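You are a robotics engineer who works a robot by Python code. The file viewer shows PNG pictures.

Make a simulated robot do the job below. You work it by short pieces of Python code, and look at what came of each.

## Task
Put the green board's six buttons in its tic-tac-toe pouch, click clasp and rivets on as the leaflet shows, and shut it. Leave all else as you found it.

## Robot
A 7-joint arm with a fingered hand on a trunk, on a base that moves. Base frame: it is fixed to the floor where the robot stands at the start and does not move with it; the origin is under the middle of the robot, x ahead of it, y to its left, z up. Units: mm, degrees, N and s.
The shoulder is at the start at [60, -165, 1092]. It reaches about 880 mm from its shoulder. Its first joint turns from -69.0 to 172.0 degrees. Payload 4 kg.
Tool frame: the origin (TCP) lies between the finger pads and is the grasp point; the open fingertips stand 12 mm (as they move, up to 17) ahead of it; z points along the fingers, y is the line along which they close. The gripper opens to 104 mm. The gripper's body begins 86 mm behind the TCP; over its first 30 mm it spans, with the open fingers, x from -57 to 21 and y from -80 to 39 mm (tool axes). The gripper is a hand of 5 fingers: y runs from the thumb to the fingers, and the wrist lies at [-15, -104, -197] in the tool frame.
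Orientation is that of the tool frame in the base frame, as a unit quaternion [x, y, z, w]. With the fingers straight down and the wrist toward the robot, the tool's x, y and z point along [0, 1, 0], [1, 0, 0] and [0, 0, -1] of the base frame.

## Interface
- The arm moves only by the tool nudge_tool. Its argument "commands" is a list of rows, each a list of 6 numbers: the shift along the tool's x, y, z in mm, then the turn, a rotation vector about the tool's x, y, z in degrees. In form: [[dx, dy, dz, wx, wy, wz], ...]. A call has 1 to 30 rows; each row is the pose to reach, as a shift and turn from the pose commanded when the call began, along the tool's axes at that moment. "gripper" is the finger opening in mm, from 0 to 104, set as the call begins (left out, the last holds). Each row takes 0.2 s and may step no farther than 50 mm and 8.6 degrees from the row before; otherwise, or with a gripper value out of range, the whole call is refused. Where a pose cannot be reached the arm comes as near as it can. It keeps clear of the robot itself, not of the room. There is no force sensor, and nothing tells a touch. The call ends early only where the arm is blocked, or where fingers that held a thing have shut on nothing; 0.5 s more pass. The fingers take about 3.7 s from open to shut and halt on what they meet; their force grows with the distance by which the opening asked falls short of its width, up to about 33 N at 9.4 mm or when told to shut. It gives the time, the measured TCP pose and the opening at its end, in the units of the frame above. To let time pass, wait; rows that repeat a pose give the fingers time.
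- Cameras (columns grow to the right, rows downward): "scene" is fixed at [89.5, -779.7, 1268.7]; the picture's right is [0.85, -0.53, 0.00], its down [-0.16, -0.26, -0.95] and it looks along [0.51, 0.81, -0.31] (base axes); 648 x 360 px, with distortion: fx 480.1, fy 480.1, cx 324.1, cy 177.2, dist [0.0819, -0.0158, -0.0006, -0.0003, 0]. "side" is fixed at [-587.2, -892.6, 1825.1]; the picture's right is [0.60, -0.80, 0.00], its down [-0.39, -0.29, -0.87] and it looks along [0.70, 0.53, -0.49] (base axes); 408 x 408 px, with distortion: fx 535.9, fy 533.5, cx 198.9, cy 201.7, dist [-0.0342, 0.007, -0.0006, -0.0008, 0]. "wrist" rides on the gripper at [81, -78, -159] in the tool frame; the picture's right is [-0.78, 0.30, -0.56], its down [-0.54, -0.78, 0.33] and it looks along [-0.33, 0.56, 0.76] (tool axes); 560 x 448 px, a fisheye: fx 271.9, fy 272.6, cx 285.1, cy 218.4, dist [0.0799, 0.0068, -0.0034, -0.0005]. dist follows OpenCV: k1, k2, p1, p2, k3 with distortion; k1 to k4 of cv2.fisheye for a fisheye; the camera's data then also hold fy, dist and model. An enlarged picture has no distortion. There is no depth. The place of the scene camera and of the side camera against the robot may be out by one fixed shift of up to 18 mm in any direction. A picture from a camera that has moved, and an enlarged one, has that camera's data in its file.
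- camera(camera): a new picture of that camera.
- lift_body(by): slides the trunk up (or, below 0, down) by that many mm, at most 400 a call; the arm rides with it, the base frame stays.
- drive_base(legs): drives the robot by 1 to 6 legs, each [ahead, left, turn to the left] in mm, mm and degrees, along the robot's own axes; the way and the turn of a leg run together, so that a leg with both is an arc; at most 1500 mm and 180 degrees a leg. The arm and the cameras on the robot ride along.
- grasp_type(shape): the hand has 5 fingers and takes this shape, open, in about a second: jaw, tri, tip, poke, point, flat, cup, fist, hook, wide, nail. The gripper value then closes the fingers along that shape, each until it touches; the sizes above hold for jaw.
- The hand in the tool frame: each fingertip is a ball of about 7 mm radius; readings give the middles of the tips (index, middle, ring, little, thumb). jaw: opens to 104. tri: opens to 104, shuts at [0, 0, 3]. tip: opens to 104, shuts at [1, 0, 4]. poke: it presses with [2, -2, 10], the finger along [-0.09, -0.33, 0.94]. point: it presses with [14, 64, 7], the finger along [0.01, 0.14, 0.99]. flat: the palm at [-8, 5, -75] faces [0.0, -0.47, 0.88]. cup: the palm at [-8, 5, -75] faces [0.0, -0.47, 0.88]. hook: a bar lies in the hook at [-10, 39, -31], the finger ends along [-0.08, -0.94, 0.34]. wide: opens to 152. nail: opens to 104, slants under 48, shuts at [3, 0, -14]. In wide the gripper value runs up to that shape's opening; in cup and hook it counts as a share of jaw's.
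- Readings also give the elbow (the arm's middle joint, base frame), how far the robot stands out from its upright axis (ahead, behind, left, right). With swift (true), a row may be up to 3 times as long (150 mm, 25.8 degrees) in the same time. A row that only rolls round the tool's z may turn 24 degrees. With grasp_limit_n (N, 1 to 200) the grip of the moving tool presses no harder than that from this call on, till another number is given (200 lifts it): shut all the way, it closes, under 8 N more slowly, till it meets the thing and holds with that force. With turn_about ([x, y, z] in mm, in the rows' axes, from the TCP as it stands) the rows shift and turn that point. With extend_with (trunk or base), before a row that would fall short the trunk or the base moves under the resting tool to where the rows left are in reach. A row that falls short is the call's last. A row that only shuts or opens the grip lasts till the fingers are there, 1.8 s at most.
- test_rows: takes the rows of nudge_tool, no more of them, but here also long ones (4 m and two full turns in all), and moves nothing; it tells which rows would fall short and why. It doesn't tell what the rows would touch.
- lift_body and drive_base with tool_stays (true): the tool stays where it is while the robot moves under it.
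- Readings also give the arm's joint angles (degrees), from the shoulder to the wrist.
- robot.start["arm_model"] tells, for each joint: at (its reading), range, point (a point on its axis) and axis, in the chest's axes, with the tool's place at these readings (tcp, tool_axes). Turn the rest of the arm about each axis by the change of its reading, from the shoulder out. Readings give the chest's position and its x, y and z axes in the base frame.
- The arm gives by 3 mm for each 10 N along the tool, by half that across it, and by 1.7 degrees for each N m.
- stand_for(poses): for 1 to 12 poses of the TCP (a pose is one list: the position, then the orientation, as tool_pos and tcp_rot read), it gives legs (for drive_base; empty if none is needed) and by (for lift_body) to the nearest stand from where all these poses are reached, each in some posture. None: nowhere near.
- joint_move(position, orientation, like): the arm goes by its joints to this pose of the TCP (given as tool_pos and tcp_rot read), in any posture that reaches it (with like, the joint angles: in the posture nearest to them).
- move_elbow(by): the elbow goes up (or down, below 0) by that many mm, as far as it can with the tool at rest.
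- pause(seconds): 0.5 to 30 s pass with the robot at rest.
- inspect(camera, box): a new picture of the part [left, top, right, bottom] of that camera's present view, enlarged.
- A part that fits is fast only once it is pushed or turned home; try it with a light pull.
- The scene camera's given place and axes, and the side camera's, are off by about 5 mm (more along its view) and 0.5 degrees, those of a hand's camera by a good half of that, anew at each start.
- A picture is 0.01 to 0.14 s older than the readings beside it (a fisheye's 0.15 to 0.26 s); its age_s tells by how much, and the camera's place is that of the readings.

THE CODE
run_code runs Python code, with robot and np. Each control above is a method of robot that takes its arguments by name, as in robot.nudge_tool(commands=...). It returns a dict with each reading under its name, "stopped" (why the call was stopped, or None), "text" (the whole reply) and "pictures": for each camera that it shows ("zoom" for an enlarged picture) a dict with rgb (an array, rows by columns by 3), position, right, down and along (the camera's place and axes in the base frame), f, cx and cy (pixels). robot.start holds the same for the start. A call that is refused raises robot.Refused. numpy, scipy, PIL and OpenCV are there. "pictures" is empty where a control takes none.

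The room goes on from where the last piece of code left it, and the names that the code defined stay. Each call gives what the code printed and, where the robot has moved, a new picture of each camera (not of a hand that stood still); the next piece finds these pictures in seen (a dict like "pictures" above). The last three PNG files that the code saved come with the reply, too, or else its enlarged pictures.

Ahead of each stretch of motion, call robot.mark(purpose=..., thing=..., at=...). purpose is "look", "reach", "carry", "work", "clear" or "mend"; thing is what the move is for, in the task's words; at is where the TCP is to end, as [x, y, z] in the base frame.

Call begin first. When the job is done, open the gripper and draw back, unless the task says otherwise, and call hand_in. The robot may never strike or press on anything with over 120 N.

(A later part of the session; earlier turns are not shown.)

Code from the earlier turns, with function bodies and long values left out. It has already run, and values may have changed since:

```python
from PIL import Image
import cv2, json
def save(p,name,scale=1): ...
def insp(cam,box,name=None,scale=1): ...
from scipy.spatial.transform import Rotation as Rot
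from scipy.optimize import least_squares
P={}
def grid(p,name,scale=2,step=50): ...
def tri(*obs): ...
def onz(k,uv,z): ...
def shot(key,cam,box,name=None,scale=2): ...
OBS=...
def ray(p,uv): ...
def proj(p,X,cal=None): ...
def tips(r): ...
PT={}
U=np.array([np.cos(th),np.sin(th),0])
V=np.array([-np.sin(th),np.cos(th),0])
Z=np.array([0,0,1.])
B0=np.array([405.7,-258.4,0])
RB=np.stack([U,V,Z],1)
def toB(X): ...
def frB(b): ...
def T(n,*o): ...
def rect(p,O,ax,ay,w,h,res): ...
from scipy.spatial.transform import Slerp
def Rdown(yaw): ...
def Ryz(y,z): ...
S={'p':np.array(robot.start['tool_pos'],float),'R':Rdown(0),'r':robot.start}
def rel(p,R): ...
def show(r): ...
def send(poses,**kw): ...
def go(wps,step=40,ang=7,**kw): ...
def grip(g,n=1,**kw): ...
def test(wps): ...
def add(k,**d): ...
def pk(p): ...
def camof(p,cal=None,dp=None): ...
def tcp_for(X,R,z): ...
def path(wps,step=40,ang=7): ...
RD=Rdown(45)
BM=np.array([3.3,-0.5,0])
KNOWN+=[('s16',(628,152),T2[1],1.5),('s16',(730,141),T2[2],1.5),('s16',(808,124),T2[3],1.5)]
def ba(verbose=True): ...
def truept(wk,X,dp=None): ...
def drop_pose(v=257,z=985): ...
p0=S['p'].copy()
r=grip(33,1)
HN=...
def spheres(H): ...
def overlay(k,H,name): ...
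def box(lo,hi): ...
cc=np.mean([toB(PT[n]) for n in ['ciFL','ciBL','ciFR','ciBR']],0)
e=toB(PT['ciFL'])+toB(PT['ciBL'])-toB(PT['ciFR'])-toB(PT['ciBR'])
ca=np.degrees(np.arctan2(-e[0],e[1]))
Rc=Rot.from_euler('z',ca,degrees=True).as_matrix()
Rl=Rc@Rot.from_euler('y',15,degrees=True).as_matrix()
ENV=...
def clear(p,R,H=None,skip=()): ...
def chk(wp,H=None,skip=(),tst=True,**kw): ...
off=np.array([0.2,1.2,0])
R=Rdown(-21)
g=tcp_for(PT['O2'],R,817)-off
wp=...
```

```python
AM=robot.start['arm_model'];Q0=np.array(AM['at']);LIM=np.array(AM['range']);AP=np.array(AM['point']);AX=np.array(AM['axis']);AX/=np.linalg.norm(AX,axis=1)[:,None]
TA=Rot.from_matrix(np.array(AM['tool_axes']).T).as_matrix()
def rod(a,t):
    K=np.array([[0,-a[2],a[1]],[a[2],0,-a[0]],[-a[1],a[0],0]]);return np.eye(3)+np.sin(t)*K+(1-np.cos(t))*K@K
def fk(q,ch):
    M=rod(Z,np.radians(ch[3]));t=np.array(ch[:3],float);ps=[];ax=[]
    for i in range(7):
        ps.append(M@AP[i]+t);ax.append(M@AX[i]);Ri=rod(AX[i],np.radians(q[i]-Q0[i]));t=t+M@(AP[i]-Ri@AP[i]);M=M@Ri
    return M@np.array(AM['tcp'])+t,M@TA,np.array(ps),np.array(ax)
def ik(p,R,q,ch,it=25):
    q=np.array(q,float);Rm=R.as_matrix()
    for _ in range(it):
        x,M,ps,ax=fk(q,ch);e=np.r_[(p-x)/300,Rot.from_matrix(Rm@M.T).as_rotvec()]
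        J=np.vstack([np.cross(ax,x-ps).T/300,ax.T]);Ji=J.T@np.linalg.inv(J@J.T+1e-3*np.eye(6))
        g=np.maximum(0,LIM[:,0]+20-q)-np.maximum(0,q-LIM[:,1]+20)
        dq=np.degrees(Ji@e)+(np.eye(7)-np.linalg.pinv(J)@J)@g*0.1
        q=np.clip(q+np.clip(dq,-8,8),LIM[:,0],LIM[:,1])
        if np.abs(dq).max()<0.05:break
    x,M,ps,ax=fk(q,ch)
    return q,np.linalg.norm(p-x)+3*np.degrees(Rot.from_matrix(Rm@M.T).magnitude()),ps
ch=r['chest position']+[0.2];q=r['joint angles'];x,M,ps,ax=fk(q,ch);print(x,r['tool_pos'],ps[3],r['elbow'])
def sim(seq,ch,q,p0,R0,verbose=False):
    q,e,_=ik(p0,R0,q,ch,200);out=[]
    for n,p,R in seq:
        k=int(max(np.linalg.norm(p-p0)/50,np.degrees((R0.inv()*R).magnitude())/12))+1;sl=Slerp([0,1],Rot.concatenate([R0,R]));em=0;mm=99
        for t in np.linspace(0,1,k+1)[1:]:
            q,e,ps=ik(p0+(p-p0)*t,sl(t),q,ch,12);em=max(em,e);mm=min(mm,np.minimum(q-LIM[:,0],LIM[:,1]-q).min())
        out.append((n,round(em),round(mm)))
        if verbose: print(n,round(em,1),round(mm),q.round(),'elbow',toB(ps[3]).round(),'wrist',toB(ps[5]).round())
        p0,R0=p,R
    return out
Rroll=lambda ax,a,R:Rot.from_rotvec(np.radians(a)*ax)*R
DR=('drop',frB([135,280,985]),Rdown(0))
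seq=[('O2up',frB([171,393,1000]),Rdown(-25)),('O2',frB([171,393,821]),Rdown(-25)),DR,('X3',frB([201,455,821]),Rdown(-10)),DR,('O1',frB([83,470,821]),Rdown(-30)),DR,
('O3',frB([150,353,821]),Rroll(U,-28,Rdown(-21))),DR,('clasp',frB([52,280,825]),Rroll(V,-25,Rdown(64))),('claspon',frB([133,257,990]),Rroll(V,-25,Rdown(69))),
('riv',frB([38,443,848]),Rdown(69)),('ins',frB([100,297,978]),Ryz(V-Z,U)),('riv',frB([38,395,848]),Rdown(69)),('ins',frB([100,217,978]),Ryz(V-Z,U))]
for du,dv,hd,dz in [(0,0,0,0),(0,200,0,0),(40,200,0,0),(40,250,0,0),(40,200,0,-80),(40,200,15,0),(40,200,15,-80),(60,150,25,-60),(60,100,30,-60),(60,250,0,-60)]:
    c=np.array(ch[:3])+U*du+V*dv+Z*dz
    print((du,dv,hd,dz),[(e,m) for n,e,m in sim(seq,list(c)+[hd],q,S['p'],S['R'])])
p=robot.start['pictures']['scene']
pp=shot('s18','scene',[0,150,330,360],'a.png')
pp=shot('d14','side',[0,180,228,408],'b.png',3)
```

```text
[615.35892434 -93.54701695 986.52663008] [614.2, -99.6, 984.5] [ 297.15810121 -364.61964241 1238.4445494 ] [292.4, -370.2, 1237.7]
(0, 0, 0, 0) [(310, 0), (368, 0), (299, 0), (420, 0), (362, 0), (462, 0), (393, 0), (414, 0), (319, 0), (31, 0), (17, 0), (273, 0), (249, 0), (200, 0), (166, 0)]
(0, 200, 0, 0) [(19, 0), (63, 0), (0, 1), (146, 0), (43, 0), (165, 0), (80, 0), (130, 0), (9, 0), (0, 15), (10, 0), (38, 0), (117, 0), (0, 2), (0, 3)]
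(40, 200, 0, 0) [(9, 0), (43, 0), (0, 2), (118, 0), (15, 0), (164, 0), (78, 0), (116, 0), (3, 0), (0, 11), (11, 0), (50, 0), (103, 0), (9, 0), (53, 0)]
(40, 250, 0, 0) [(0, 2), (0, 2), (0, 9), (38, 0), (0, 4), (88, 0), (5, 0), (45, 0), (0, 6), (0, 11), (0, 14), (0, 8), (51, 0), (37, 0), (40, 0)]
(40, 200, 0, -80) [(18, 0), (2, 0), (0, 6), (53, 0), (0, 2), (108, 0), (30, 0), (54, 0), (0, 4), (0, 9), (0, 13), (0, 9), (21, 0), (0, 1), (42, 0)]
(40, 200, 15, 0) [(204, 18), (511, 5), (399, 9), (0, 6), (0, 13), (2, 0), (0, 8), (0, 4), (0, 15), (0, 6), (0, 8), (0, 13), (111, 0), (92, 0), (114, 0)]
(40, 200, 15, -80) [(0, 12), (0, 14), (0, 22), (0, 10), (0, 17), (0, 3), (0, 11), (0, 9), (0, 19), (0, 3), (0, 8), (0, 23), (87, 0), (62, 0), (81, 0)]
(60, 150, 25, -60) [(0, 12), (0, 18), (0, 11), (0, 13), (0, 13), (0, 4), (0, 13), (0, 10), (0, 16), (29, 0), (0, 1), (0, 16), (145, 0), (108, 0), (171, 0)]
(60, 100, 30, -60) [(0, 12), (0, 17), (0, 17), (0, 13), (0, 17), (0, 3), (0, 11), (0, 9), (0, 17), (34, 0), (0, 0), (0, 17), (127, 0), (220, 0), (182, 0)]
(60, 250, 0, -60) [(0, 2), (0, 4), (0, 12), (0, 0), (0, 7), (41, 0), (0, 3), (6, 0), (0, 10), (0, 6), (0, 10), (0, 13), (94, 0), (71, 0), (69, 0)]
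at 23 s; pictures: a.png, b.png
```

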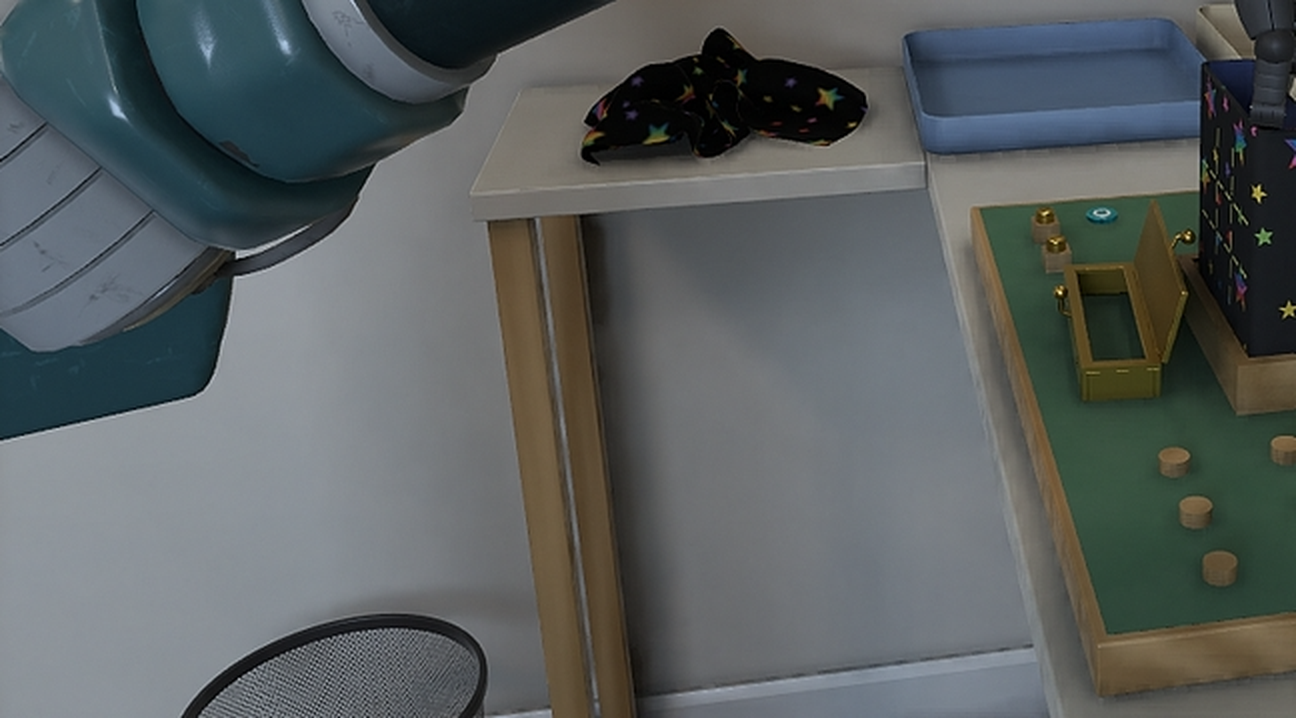

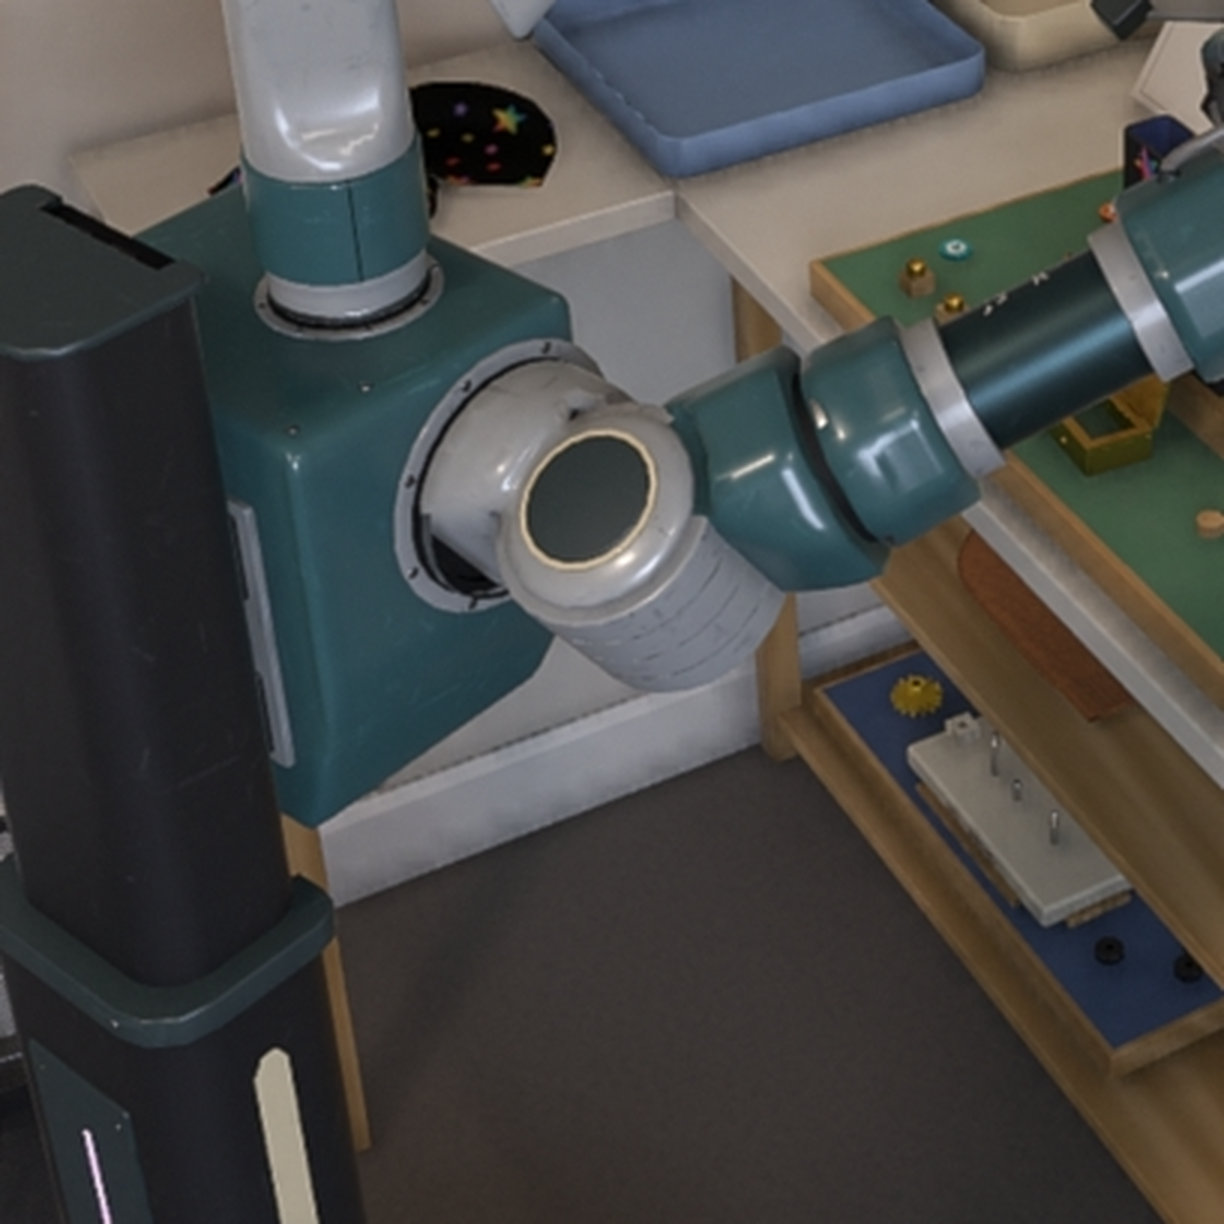

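```python
T('sidetable corner',('s18',(924,163)),('d14',(675,192)))
print(toB(onz('s18',(471,193),804)),toB(onz('s18',(1058,715),804)),'leg foot',toB(onz('d14',(368,1148),0)),toB(onz('d14',(778,760),0)))
def ikb(p,R,q,ch,w=1.0):
    Rm=R.as_matrix();q=np.clip(np.array(q,float),LIM[:,0]+.01,LIM[:,1]-.01)
    def f(x):
        a,M,ps,ax=fk(x,ch);g=np.maximum(0,LIM[:,0]+20-x)+np.maximum(0,x-LIM[:,1]+20)
        return np.r_[(a-p),3*np.degrees(Rot.from_matrix(M@Rm.T).as_rotvec()),g*0.05*w,(x-q)*0.01]
    def J(x):
        a,M,ps,ax=fk(x,ch);s=-1.*(x<LIM[:,0]+20)+1.*(x>LIM[:,1]-20)
        return np.vstack([np.radians(np.cross(ax,a-ps).T),3*ax.T,np.diag(s*0.05*w),np.eye(7)*0.01])
    s=least_squares(f,q,J,bounds=(LIM[:,0],LIM[:,1]),max_nfev=25,ftol=1e-4)
    return s.x,np.linalg.norm(s.fun[:6]),fk(s.x,ch)[2]
def sim(seq,ch,q,p0,R0,verbose=False,ch0=None):
    for t in np.linspace(0,1,6): q,e,_=ikb(p0,R0,q,np.array(ch0 if ch0 is not None else ch)*(1-t)+np.array(ch)*t)
    out=[]
    for n,p,R in seq:
        k=int(max(np.linalg.norm(p-p0)/70,np.degrees((R0.inv()*R).magnitude())/18))+1;sl=Slerp([0,1],Rot.concatenate([R0,R]));em=0;mm=99
        for t in np.linspace(0,1,k+1)[1:]:
            q,e,ps=ikb(p0+(p-p0)*t,sl(t),q,ch);em=max(em,e);mm=min(mm,np.minimum(q-LIM[:,0],LIM[:,1]-q).min())
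        out.append((n,round(em),round(mm)))
        if verbose: print(n,round(em,1),round(mm),q.round(),'elbow',toB(ps[3]).round(),'wrist',toB(ps[5]).round())
        p0,R0=p,R
    return out
def Rins(a): return Ryz(-Z*np.cos(np.radians(a))+V*np.sin(np.radians(a)),U)
import time;t0=time.time()
for du,dv,hd,dz in [(0,280,0,0),(0,280,0,-80),(0,280,10,-80),(20,250,10,-80),(40,200,15,-80),(0,280,0,-140)]:
    c=list(np.array(ch[:3])+U*du+V*dv+Z*dz)+[hd]
    print((du,dv,hd,dz),[(e,m) for n,e,m in sim(seq[:10],c,q,S['p'],S['R'],ch0=ch)])
    for a in [90,45,0,-45,-90]:
        s2=[('riv',frB([38,443,848]),Rdown(-21+a*0.6)),('ins',frB([100,297,978]),Rins(a)),('ins',frB([100,217,978]),Rins(a))]
        print('   ',a,[(e,m) for n,e,m in sim(s2,c,q,S['p'],S['R'],ch0=ch)])
    if time.time()-t0>60: break
```

```text
sidetable corner [629.5 393.  799.7] [-26.3 688.3 799.7] [0.5, 0.5]
[-378.2  680.   804. ] [-25.2 -14.3 804. ] leg foot [-346.4  702.9    0. ] [138.  941.1   0. ]
(0, 280, 0, 0) [(0, 11), (0, 3), (0, 15), (7, 0), (0, 7), (14, 0), (0, 6), (5, 0), (0, 11), (0, 20)]
    90 [(0, 12), (0, 3), (0, 9)]
    45 [(0, 10), (0, 2), (0, 4)]
    0 [(0, 3), (0, 2), (0, 3)]
    -45 [(8, 0), (101, 0), (0, 5)]
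    -90 [(30, 0), (113, 0), (100, 0)]
(0, 280, 0, -80) [(0, 11), (0, 9), (0, 19), (0, 2), (0, 11), (0, 0), (0, 10), (0, 3), (0, 15), (0, 18)]
    90 [(0, 20), (0, 1), (0, 6)]
    45 [(0, 15), (0, 3), (0, 4)]
    0 [(0, 7), (0, 6), (0, 4)]
    -45 [(0, 0), (115, 0), (0, 4)]
    -90 [(14, 0), (83, 0), (71, 0)]
(0, 280, 10, -80) [(0, 22), (0, 19), (0, 31), (0, 14), (0, 23), (0, 11), (0, 22), (0, 15), (0, 27), (0, 15)]
    90 [(0, 18), (10, 0), (0, 4)]
    45 [(0, 13), (5, 0), (0, 2)]
    0 [(0, 13), (0, 1), (0, 1)]
    -45 [(0, 11), (47, 0), (2, 0)]
    -90 [(0, 4), (70, 0), (57, 0)]
(20, 250, 10, -80) [(0, 19), (0, 18), (0, 27), (0, 11), (0, 20), (0, 6), (0, 19), (0, 11), (0, 23), (0, 10)]
    90 [(0, 16), (29, 0), (7, 0)]
    45 [(0, 12), (18, 0), (13, 0)]
    0 [(0, 12), (3, 0), (12, 0)]
    -45 [(0, 6), (89, 0), (11, 0)]
    -90 [(0, 0), (86, 0), (74, 0)]
(40, 200, 15, -80) [(0, 19), (0, 17), (0, 23), (0, 11), (0, 20), (0, 4), (0, 16), (0, 10), (0, 22), (0, 3)]
    90 [(0, 14), (51, 0), (35, 0)]
    45 [(0, 11), (34, 0), (35, 0)]
    0 [(0, 10), (9, 0), (28, 0)]
    -45 [(0, 3), (107, 0), (18, 0)]
    -90 [(0, 0), (107, 0), (98, 0)]
(0, 280, 0, -140) [(0, 10), (0, 11), (0, 20), (0, 4), (0, 12), (0, 2), (0, 12), (0, 5), (0, 17), (0, 19)]
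    90 [(0, 20), (0, 2), (0, 6)]
    45 [(0, 18), (0, 6), (0, 8)]
    0 [(0, 10), (0, 8), (0, 8)]
    -45 [(0, 2), (136, 0), (122, 0)]
    -90 [(8, 0), (63, 0), (51, 0)]
at 23 s; pictures: none, as the robot has not moved
```

```python
qn=np.array([q[0]+180,180-q[1],q[2]-180]+q[3:])
for du,dv,hd,dz in [(0,0,0,0),(0,200,0,0)]:
    c=list(np.array(ch[:3])+U*du+V*dv+Z*dz)+[hd]
    print((du,dv,hd,dz));sim(seq,c,qn,S['p'],S['R'],True)
for du,dv,hd,dz in [(-20,250,12,-100),(-40,260,12,-100)]:
    c=list(np.array(ch[:3])+U*du+V*dv+Z*dz)+[hd]
    print((du,dv,hd,dz));sim(seq,c,q,S['p'],S['R'],True,ch0=ch)
print(robot.stand_for(poses=[[float(x) for x in list(p)+list(R.as_quat())] for n,p,R in [seq[i] for i in [0,1,3,5,7,9,10,11,12,14]]])['text'])
```

```text
(0, 0, 0, 0)
O2up 0.0 19 [ 118.   -2. -127.   56.   98.  -69.   80.] elbow [ -81.  104. 1243.] wrist [  66.  385. 1197.]
O2 0.0 20 [ 100.   -2. -127.   57.   80.  -61.   93.] elbow [ -50.  113. 1141.] wrist [  66.  385. 1018.]
drop 0.0 26 [ 118.   29. -115.   93.   80.  -62.   68.] elbow [ -45.  -76. 1232.] wrist [  43.  228. 1182.]
X3 0.0 13 [  88.  -10. -109.   30.   72.  -57.   62.] elbow [ -73.  157. 1074.] wrist [ 101.  420. 1018.]
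drop 0.0 27 [ 112.   31. -106.   93.   75.  -68.   66.] elbow [ -34.  -82. 1202.] wrist [  43.  228. 1182.]
O1 0.0 12 [  88.  -11. -102.   53.   58.  -83.   99.] elbow [ -75.  160. 1075.] wrist [ -22.  471. 1018.]
drop 0.0 25 [103.  32. -93.  93.  69. -75.  64.] elbow [ -24.  -85. 1162.] wrist [  43.  228. 1182.]
O3 0.0 17 [  87.   -6. -106.   47.   56.  -91.   69.] elbow [ -61.  138. 1072.] wrist [  46.  432. 1002.]
drop 0.0 26 [ 99.  32. -88.  93.  66. -79.  62.] elbow [ -20.  -84. 1142.] wrist [  43.  228. 1182.]
clasp 0.0 31 [  88.   42. -104.  113.   46.  -44.   19.] elbow [ -29. -137. 1082.] wrist [ -26.  175. 1006.]
claspon 0.0 34 [103.  44. -95.  98.  88. -51. -20.] elbow [ -39. -150. 1153.] wrist [  64.  153. 1175.]
riv 0.0 37 [ 87.  14. -94.  73.  97. -48. -13.] elbow [ -19.   28. 1077.] wrist [  53.  339. 1045.]
ins 0.0 24 [ 115.   23. -123.  118.   29.  -68.  -15.] elbow [ -37.  -40. 1218.] wrist [ -97.  234. 1062.]
riv 0.0 30 [ 87.  22. -94.  82.  95. -48. -12.] elbow [ -14.  -21. 1077.] wrist [  53.  291. 1045.]
ins 0.0 15 [ 112.   41. -121.  129.   23.  -69.  -22.] elbow [ -42. -137. 1185.] wrist [ -97.  154. 1062.]
(0, 200, 0, 0)
O2up 0.0 20 [ 128.   31. -127.   93.   84.  -68.   84.] elbow [ -67.  102. 1267.] wrist [  66.  385. 1197.]
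O2 0.0 20 [ 106.   32. -127.   94.   61.  -61.  100.] elbow [ -25.  116. 1167.] wrist [  66.  385. 1018.]
drop 0.0 20 [ 128.   61. -121.  110.   79.  -61.   52.] elbow [-112.  -52. 1195.] wrist [  43.  228. 1182.]
X3 0.0 25 [ 101.   26. -121.   81.   64.  -53.   80.] elbow [ -17.  149. 1143.] wrist [ 101.  420. 1018.]
drop 0.0 26 [ 126.   62. -119.  110.   78.  -62.   51.] elbow [-110.  -53. 1190.] wrist [  43.  228. 1182.]
O1 0.0 27 [ 102.   21. -118.   99.   61.  -78.  116.] elbow [ -18.  180. 1152.] wrist [ -22.  471. 1018.]
drop 0.0 28 [ 123.   62. -116.  110.   78.  -63.   51.] elbow [-109.  -54. 1183.] wrist [  43.  228. 1182.]
O3 0.0 22 [ 103.   25. -125.   92.   62.  -84.   84.] elbow [ -19.  157. 1154.] wrist [  46.  432. 1002.]
drop 0.0 26 [ 121.   63. -113.  110.   77.  -65.   51.] elbow [-107.  -55. 1176.] wrist [  43.  228. 1182.]
clasp 0.0 19 [ 107.   76. -127.  125.   61.  -28.   -9.] elbow [-145. -103. 1113.] wrist [ -26.  175. 1006.]
claspon 0.0 23 [ 121.   73. -113.  107.  107.  -51.  -47.] elbow [-140.  -94. 1150.] wrist [  64.  153. 1175.]
riv 0.0 30 [ 104.   44. -117.  102.  111.  -36.  -23.] elbow [ -38.   48. 1146.] wrist [  53.  339. 1045.]
ins 0.0 5 [ 117.   68. -127.  139.   18.  -58.  -35.] elbow [-118.  -74. 1149.] wrist [ -97.  234. 1062.]
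riv 0.0 8 [  98.   53. -109.  106.  107.  -42.  -26.] elbow [ -57.   -1. 1119.] wrist [  53.  291. 1045.]
ins 0.0 3 [ 111.   90. -119.  141.   24.  -47.  -56.] elbow [-211. -144. 1093.] wrist [ -97.  154. 1062.]
(-20, 250, 12, -100)
O2up 0.0 19 [-37. 128.  50.  93.  86. -80.  70.] elbow [ -88.  106. 1165.] wrist [  66.  385. 1197.]
O2 0.0 19 [-47. 127.  36. 104.  71. -62.  89.] elbow [ -64.  114. 1129.] wrist [  66.  385. 1018.]
drop 0.0 30 [-18. 102.  43. 105.  87. -79.  34.] elbow [-136.  -13. 1069.] wrist [  43.  228. 1182.]
X3 0.0 12 [-53. 135.  39.  92.  78. -50.  73.] elbow [ -48.  160. 1130.] wrist [ 101.  420. 1018.]
drop 0.0 21 [-17. 102.  41. 105.  87. -79.  34.] elbow [-136.  -13. 1071.] wrist [  43.  228. 1182.]
O1 0.0 10 [-53. 137.  47. 113.  72. -75. 110.] elbow [ -49.  176. 1141.] wrist [ -22.  471. 1018.]
drop 0.0 21 [-26. 100.  51. 105.  86. -81.  34.] elbow [-131.  -11. 1059.] wrist [  43.  228. 1182.]
O3 0.0 13 [-52. 134.  39. 104.  68. -83.  78.] elbow [ -50.  155. 1132.] wrist [  46.  432. 1002.]
drop 0.0 25 [-25. 101.  51. 105.  86. -81.  34.] elbow [-131.  -11. 1060.] wrist [  43.  228. 1182.]
clasp 0.0 17 [-32.  67.  48. 127.  85. -67. -40.] elbow [-217.  -54.  888.] wrist [ -26.  175. 1006.]
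claspon 0.0 25 [-24.  92.  54.  99. 108. -77. -52.] elbow [-146.  -30. 1016.] wrist [  64.  153. 1175.]
riv 0.0 20 [-46. 114.  45. 109. 122. -48. -30.] elbow [ -83.   52. 1089.] wrist [  53.  339. 1045.]
ins 0.0 4 [-25.  77.  48. 140.  52. -68. -80.] elbow [-179.  -47.  931.] wrist [ -97.  234. 1062.]
riv 0.0 6 [-44. 105.  46. 111. 119. -55. -33.] elbow [-106.   12. 1057.] wrist [  53.  291. 1045.]
ins 0.0 6 [ -32.   61.   66.  138.   64.  -70. -102.] elbow [-241.  -55.  866.] wrist [ -97.  154. 1062.]
(-40, 260, 12, -100)
O2up 0.0 19 [-37. 128.  49.  89.  86. -78.  66.] elbow [-107.  117. 1164.] wrist [  66.  385. 1197.]
O2 0.0 19 [-47. 127.  35. 100.  72. -60.  86.] elbow [ -84.  124. 1128.] wrist [  66.  385. 1018.]
drop 0.0 30 [-18. 103.  41. 100.  88. -77.  31.] elbow [-154.   -0. 1074.] wrist [  43.  228. 1182.]
X3 0.0 12 [-54. 135.  37.  89.  80. -48.  69.] elbow [ -67.  171. 1129.] wrist [ 101.  420. 1018.]
drop 0.0 21 [-17. 103.  39. 100.  88. -76.  31.] elbow [-156.   -0. 1076.] wrist [  43.  228. 1182.]
O1 0.0 11 [-52. 136.  45. 110.  72. -73. 107.] elbow [ -71.  178. 1140.] wrist [ -22.  471. 1018.]
drop 0.0 22 [-25. 101.  49. 100.  86. -79.  31.] elbow [-150.    1. 1064.] wrist [  43.  228. 1182.]
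O3 0.0 14 [-52. 133.  38. 101.  68. -80.  75.] elbow [ -71.  162. 1131.] wrist [  46.  432. 1002.]
drop 0.0 25 [-25. 101.  49. 100.  86. -79.  31.] elbow [-150.    1. 1064.] wrist [  43.  228. 1182.]
clasp 0.0 21 [-31.  68.  47. 123.  87. -67. -43.] elbow [-232.  -42.  891.] wrist [ -26.  175. 1006.]
claspon 0.0 29 [-24.  94.  52.  94. 110. -76. -56.] elbow [-162.  -17. 1024.] wrist [  64.  153. 1175.]
riv 0.0 20 [-46. 114.  44. 105. 126. -49. -35.] elbow [-103.   62. 1089.] wrist [  53.  339. 1045.]
ins 0.0 7 [-25.  76.  48. 137.  53. -66. -84.] elbow [-201.  -37.  926.] wrist [ -97.  234. 1062.]
riv 0.0 10 [-44. 105.  45. 106. 122. -56. -37.] elbow [-124.   24. 1058.] wrist [  53.  291. 1045.]
ins 0.0 10 [ -32.   62.   65.  134.   65.  -67. -105.] elbow [-258.  -45.  869.] wrist [ -97.  154. 1062.]
legs: [[75.0, 150.0, 0.0]]
by: 0.0
at 23 s; pictures: scene, wrist, side
```

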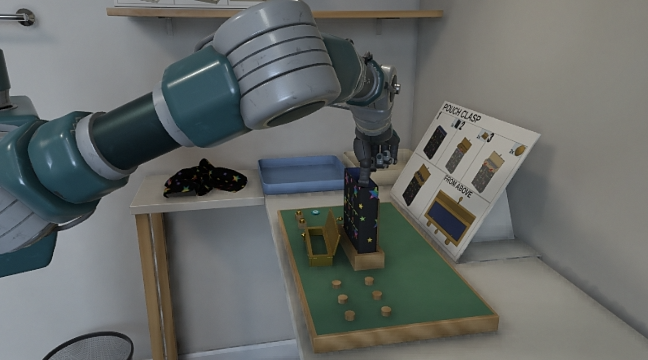

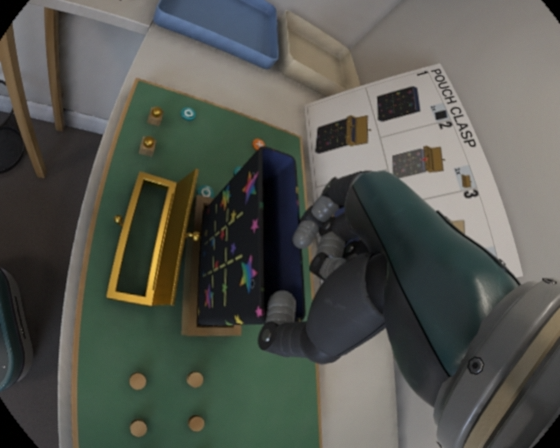

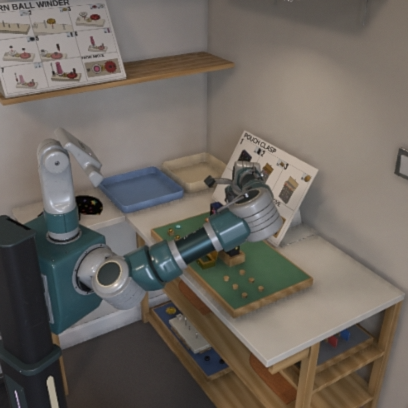

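```python
for z in [250,300,350,400]: print(z,[toB(onz('s18',uv,z)) for uv in [(487,670),(390,615),(185,715),(455,715)]])
p=shot('w24','wrist',[0,20,120,220],'a.png',1)
p=shot('w25','wrist',[0,240,120,440],'b.png',1)
for du,dv,hd,dz in [(-30,255,12,0),(-30,250,16,0),(-40,240,20,0),(-40,240,16,-60)]:
    c=list(np.array(ch[:3])+U*du+V*dv+Z*dz)+[hd]
    print((du,dv,hd,dz),sim(seq,c,q,S['p'],S['R'],False,ch0=ch))
def fray(p,uv):
    K=np.array([[p['f'],0,p['cx']],[0,p['fy'],p['cy']],[0,0,1]]);n=cv2.fisheye.undistortPoints(np.array([[uv]],float),K,np.array(p['dist']))[0,0]
    return np.array(p['position']),p['along']+n[0]*p['right']+n[1]*p['down']
p0=robot.start['pictures']['wrist']
for z in [200,280]:
    print([ (lambda o,d:(o+d*(z-o[2])/d[2]).round())(*fray(p0,uv)) for uv in [(0,277),(50,308),(68,335),(60,365),(25,415)]])
```

```text
250 [array([-457.7,  849.3,  250. ]), array([-569.2,  961.3,  250. ]), array([-722.7,  836.5,  250. ]), array([-476. ,  786.3,  250. ])]
300 [array([-440.7,  778.6,  300. ]), array([-546.7,  885.2,  300. ]), array([-692.8,  766.5,  300. ]), array([-458.2,  718.7,  300. ])]
350 [array([-423.7,  707.9,  350. ]), array([-524.3,  809. ,  350. ]), array([-662.9,  696.4,  350. ]), array([-440.3,  651.1,  350. ])]
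400 [array([-406.8,  637.2,  400. ]), array([-501.9,  732.9,  400. ]), array([-633. ,  626.4,  400. ]), array([-422.4,  583.5,  400. ])]
(-30, 255, 12, 0) [('O2up', 0, 22), ('O2', 0, 10), ('drop', 0, 24), ('X3', 0, 4), ('drop', 0, 15), ('O1', 0, 5), ('drop', 0, 15), ('O3', 0, 5), ('drop', 0, 20), ('clasp', 0, 21), ('claspon', 0, 26), ('riv', 0, 17), ('ins', 0, 4), ('riv', 0, 6), ('ins', 0, 7)]
(-30, 250, 16, 0) [('O2up', 0, 22), ('O2', 0, 14), ('drop', 0, 29), ('X3', 0, 7), ('drop', 0, 19), ('O1', 0, 7), ('drop', 0, 19), ('O3', 0, 8), ('drop', 0, 23), ('clasp', 0, 20), ('claspon', 0, 25), ('riv', 0, 18), ('ins', 0, 3), ('riv', 0, 4), ('ins', 0, 6)]
(-40, 240, 20, 0) [('O2up', 0, 22), ('O2', 0, 17), ('drop', 0, 27), ('X3', 0, 10), ('drop', 0, 21), ('O1', 0, 10), ('drop', 0, 22), ('O3', 0, 10), ('drop', 0, 27), ('clasp', 0, 21), ('claspon', 0, 25), ('riv', 0, 20), ('ins', 0, 4), ('riv', 0, 5), ('ins', 0, 6)]
(-40, 240, 16, -60) [('O2up', 0, 23), ('O2', 0, 18), ('drop', 0, 31), ('X3', 0, 11), ('drop', 0, 21), ('O1', 0, 11), ('drop', 0, 22), ('O3', 0, 12), ('drop', 0, 25), ('clasp', 0, 20), ('claspon', 0, 26), ('riv', 0, 20), ('ins', 0, 5), ('riv', 0, 7), ('ins', 0, 7)]
[array([193.,  99., 200.]), array([ 200., -101.,  200.]), array([ 155., -196.,  200.]), array([  56., -217.,  200.]), array([-146., -184.,  200.])]
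[array([199.,  67., 280.]), array([ 206., -117.,  280.]), array([ 164., -204.,  280.]), array([  73., -224.,  280.]), array([-114., -193.,  280.])]
at 23 s; pictures: a.png, b.png
```

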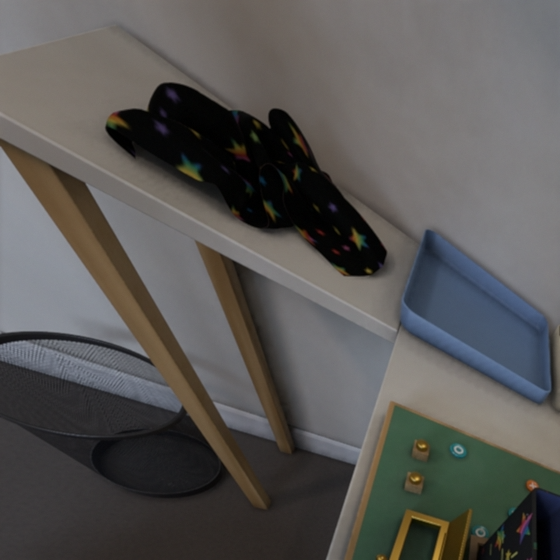

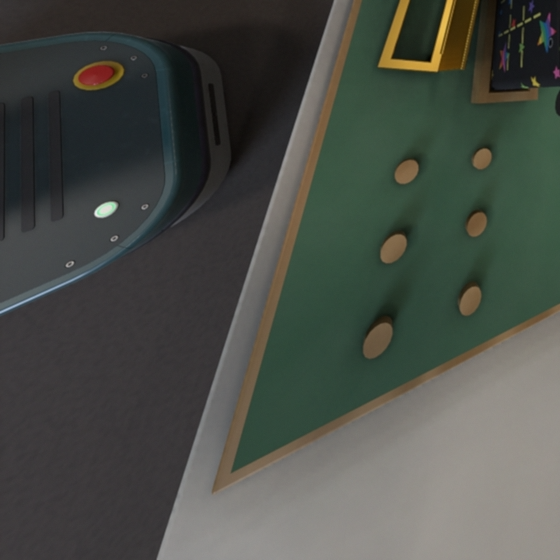

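```python
print('bottom',[toB(onz('w24',uv,5)) for uv in [(92,455),(160,495),(222,470),(150,432)]])
for z in [290,310,330]: print(z,[toB(onz('w24',uv,z)) for uv in [(0,420),(50,433),(110,438),(160,430),(186,405),(60,333)]])
print(toB(onz('w24',(260,508),0)))
for z in [200,260]: print([onz('w25',uv,z).round() for uv in [(0,42),(100,30),(180,45),(208,110),(200,190),(130,252),(0,313)]])
```

```text
bottom [array([-687.7,  761.1,    5. ]), array([-550.6,  682.3,    5. ]), array([-470.2,  806.9,    5. ]), array([-631.8,  876.3,    5. ])]
290 [array([-612.4,  648. ,  290. ]), array([-561.9,  645. ,  290. ]), array([-502.1,  665.4,  290. ]), array([-454.8,  715.6,  290. ]), array([-444.8,  802.3,  290. ]), array([-639.7,  885.1,  290. ])]
310 [array([-597.2,  637.3,  310. ]), array([-547.8,  634.3,  310. ]), array([-489.5,  654.2,  310. ]), array([-443.2,  703.3,  310. ]), array([-433.6,  787.9,  310. ]), array([-623.8,  868.8,  310. ])]
330 [array([-582. ,  626.5,  330. ]), array([-533.8,  623.6,  330. ]), array([-476.9,  643. ,  330. ]), array([-431.7,  690.9,  330. ]), array([-422.3,  773.5,  330. ]), array([-608. ,  852.4,  330. ])]
[-358.9  703.8    0. ]
[array([ 23., 214., 200.]), array([113., 207., 200.]), array([199., 149., 200.]), array([224.,   3., 200.]), array([ 205., -139.,  200.]), array([ 129., -191.,  200.]), array([  24., -195.,  200.])]
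[array([ 54., 194., 260.]), array([138., 188., 260.]), array([219., 133., 260.]), array([242.,  -3., 260.]), array([ 224., -136.,  260.]), array([ 153., -185.,  260.]), array([  54., -188.,  260.])]
at 23 s; pictures: none, as the robot has not moved
```

```python
for du,dv,hd,dz in [(-90,200,20,0),(-90,200,24,0),(-80,190,22,-60),(-110,190,22,0),(-100,170,28,0)]:
    c=list(np.array(ch[:3])+U*du+V*dv+Z*dz)+[hd]
    print((du,dv,hd,dz),np.round(c),sim(seq,c,q,S['p'],S['R'],hd==24,ch0=ch))
print(r['robot x, y, heading'],r['stands out'])
```

```text
(-90, 200, 20, 0) [  -8.  217. 1093.   20.] [('O2up', 0, 20), ('O2', 0, 8), ('drop', 0, 22), ('X3', 0, 1), ('drop', 0, 12), ('O1', 0, 4), ('drop', 0, 15), ('O3', 0, 3), ('drop', 0, 19), ('clasp', 0, 30), ('claspon', 0, 35), ('riv', 0, 14), ('ins', 0, 13), ('riv', 0, 15), ('ins', 0, 14)]
O2up 0.0 21 [-45. 118.  45.  87.  75. -73.  72.] elbow [-100.  111. 1207.] wrist [  66.  385. 1197.]
O2 0.0 12 [-54. 130.  18.  89.  70. -44.  97.] elbow [ -84.  177. 1210.] wrist [  66.  385. 1018.]
drop 0.0 28 [  9. 113. -15. 101.  90. -50.  38.] elbow [-178.    0. 1224.] wrist [  43.  228. 1182.]
X3 0.0 4 [-62. 136.  22.  76.  82. -33.  75.] elbow [ -77.  222. 1197.] wrist [ 101.  420. 1018.]
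drop 0.0 17 [  7. 116. -16. 101.  93. -46.  37.] elbow [-182.    8. 1242.] wrist [  43.  228. 1182.]
O1 0.0 8 [-58. 137.  29.  99.  68. -60. 116.] elbow [ -82.  224. 1213.] wrist [ -22.  471. 1018.]
drop 0.0 20 [ 13. 107. -13. 101.  85. -56.  37.] elbow [-172.  -10. 1190.] wrist [  43.  228. 1182.]
O3 0.0 6 [-60. 135.  23.  88.  70. -66.  83.] elbow [ -79.  215. 1203.] wrist [  46.  432. 1002.]
drop 0.0 22 [-17.  87.  34. 101.  71. -77.  32.] elbow [-150.   -8. 1084.] wrist [  43.  228. 1182.]
clasp 0.0 29 [-33.  57.  41. 115.  75. -59. -48.] elbow [-252.  -42.  939.] wrist [ -26.  175. 1006.]
claspon 0.0 34 [-24.  78.  49.  95.  95. -74. -57.] elbow [-170.  -22. 1040.] wrist [  64.  153. 1175.]
riv 0.0 18 [-48. 113.  27.  96. 133. -35. -47.] elbow [ -99.   88. 1176.] wrist [  53.  339. 1045.]
ins 0.0 12 [ 20. 115. -43. 132.   8. -39. -20.] elbow [-203.  -22. 1225.] wrist [ -97.  234. 1062.]
riv 0.0 14 [-37. 106.  18.  98. 130. -39. -50.] elbow [-118.   46. 1161.] wrist [  53.  291. 1045.]
ins 0.0 14 [ 50. 122. -73. 130.   8. -25. -30.] elbow [-274.  -74. 1203.] wrist [ -97.  154. 1062.]
(-90, 200, 24, 0) [  -8.  217. 1093.   24.] [('O2up', 0, 21), ('O2', 0, 12), ('drop', 0, 28), ('X3', 0, 4), ('drop', 0, 17), ('O1', 0, 8), ('drop', 0, 20), ('O3', 0, 6), ('drop', 0, 22), ('clasp', 0, 29), ('claspon', 0, 34), ('riv', 0, 18), ('ins', 0, 12), ('riv', 0, 14), ('ins', 0, 14)]
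(-80, 190, 22, -60) [  -3.  204. 1033.   22.] [('O2up', 0, 21), ('O2', 0, 16), ('drop', 0, 28), ('X3', 0, 9), ('drop', 0, 20), ('O1', 0, 10), ('drop', 0, 21), ('O3', 0, 10), ('drop', 0, 24), ('clasp', 0, 25), ('claspon', 0, 32), ('riv', 0, 19), ('ins', 0, 11), ('riv', 0, 14), ('ins', 0, 11)]
(-110, 190, 22, 0) [ -31.  214. 1093.   22.] [('O2up', 0, 20), ('O2', 0, 7), ('drop', 0, 21), ('X3', 0, 0), ('drop', 0, 11), ('O1', 0, 4), ('drop', 0, 15), ('O3', 0, 2), ('drop', 0, 18), ('clasp', 0, 33), ('claspon', 0, 38), ('riv', 0, 13), ('ins', 0, 17), ('riv', 0, 19), ('ins', 0, 17)]
(-100, 170, 28, 0) [ -28.  192. 1093.   28.] [('O2up', 0, 20), ('O2', 0, 12), ('drop', 0, 26), ('X3', 0, 4), ('drop', 0, 17), ('O1', 0, 8), ('drop', 0, 20), ('O3', 0, 6), ('drop', 0, 25), ('clasp', 0, 30), ('claspon', 0, 34), ('riv', 0, 47), ('ins', 0, 13), ('riv', 0, 16), ('ins', 0, 14)]
[-0.8, -2.7, 0.2] [674.0, 240.0, 240.0, 452.0]
at 23 s; pictures: none, as the robot has not moved
```

```python
robot.mark(purpose='reach',thing='teal button left of the pouch',at=[float(x) for x in g])
r=go([(frB([138,240,1025]),Rdown(32),20)])
r=robot.drive_base(legs=[[46,205,25]],tool_stays=True);S['r']=r;show(r);print(r['text'])
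```

```text
t 24.1 stopped None pos [621.1, -81.9, 1026.7] B [ 137.2  242.3 1026.7] err [0.1 2.5 1.7] rot err [ 0.14 -0.21 -0.15] grip 32.6
 tips [[2.3, 24.1, -13.3], [-9.3, -4.1, -46.4], [-25.2, -6.8, -55.9], [-37.3, -8.9, -62.0], [1.7, -24.8, -15.5]] 
 q [-47.5, 146.8, 48.6, 90.2, 117.6, -41.0, 12.3] elbow [282.8, -340.2, 1283.5] chest [2.8, -1.9, 1092.1]
t 29.3 stopped None pos [619.4, -80.2, 1026.1] B [ 135.   243.3 1026.1] err [-1.6  4.2  1.1] rot err [ 0.37  0.19 -0.31] grip 32.6
 tips [[2.3, 24.1, -13.3], [-9.3, -4.1, -46.4], [-25.2, -6.8, -55.9], [-37.3, -8.9, -62.0], [1.7, -24.8, -15.5]] 
 q [-6.4, 81.4, 40.2, 91.0, 87.8, -87.1, -10.4] elbow [275.6, -214.1, 1052.1] chest [3.9, 209.4, 1093.0]
clock: 29.3
tool_pos: [619.4, -80.2, 1026.1]
tcp_rot: [0.487, 0.873, 0.002, -0.003]
grip_width: 32.6
shape: nail
fingertips: [[2.3, 24.1, -13.3], [-9.3, -4.1, -46.4], [-25.2, -6.8, -55.9], [-37.3, -8.9, -62.0], [1.7, -24.8, -15.5]]
joint angles: [-6.4, 81.4, 40.2, 91.0, 87.8, -87.1, -10.4]
elbow: [275.6, -214.1, 1052.1]
trunk travel left (down, up): [-588.0, 322.0]
robot x, y, heading: [0.1, 211.0, 24.6]
stands out: [503.0, 240.0, 240.0, 597.0]
chest position: [3.9, 209.4, 1093.0]
chest axes: [[0.9081, 0.4187, -0.0012], [-0.4187, 0.9081, 0.0045], [0.0029, -0.0036, 1.0]]
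at 29 s; pictures: scene, wrist, side
```

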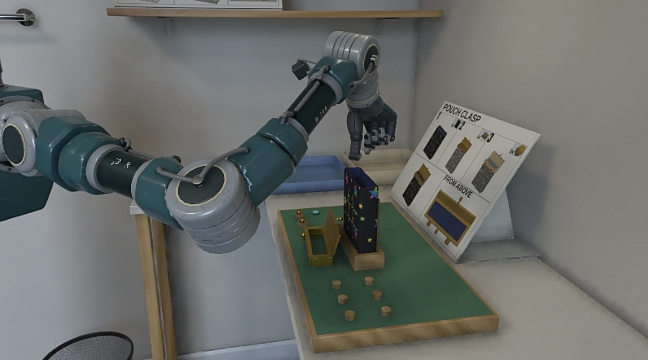

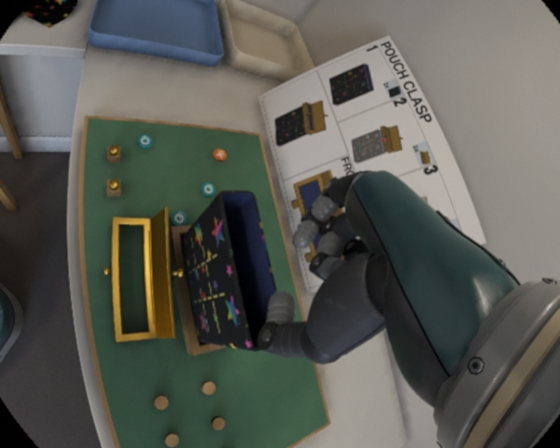

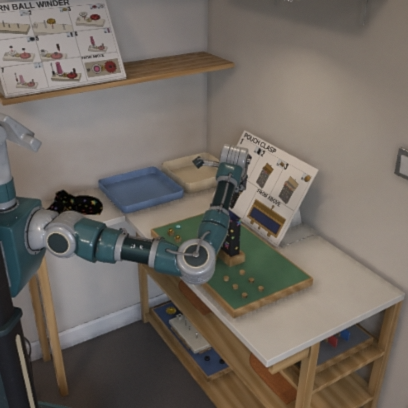

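```python
def resync(r): S['p']=np.array(r['tool_pos'],float);S['R']=Rot.from_quat(r['tcp_rot']);S['r']=r
resync(r)
p=shot('w26','wrist',[80,110,290,350],'a.png')
def pred(k): print({n:proj(k,PT[n]).round().tolist() for n in PT if (proj(k,PT[n])>0).all() and (proj(k,PT[n])<np.array(P[k]['rgb'].shape[1::-1])*P[k]['scale']).all()})
pred('w26')
p=shot('w27','wrist',[165,140,295,350],'b.png');pred('w27')
```

```text
{'G3': [142.0, 57.0], 'O1': [456.0, 186.0], 'ballF': [273.0, 728.0], 'ballL': [620.0, 718.0], 'cFL': [315.0, 503.0], 'ciFL': [343.0, 525.0], 'ciBL': [466.0, 529.0], 'ciFR': [322.0, 1008.0], 'ciBR': [461.0, 980.0], 'H1': [777.0, 521.0], 'H2': [845.0, 903.0], 'stYl': [791.0, 991.0], 'stG': [799.0, 1014.0], 'stYu': [828.0, 1011.0], 'stP': [818.0, 704.0], 'hFR': [656.0, 1070.0], 'hBR': [849.0, 999.0], 'hFRb': [631.0, 1061.0], 'X3': [782.0, 258.0], 'O2': [737.0, 391.0], 'O3': [619.0, 503.0]}
{'O1': [114.0, 4.0], 'ballL': [326.0, 690.0], 'ciBL': [127.0, 446.0], 'ciBR': [121.0, 1026.0], 'H1': [528.0, 436.0], 'H2': [616.0, 927.0], 'stYl': [547.0, 1041.0], 'stG': [556.0, 1071.0], 'stYu': [593.0, 1067.0], 'stP': [580.0, 672.0], 'hBR': [621.0, 1051.0], 'X3': [535.0, 96.0], 'O2': [477.0, 268.0], 'O3': [324.0, 412.0]}
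at 29 s; pictures: a.png, b.png
```

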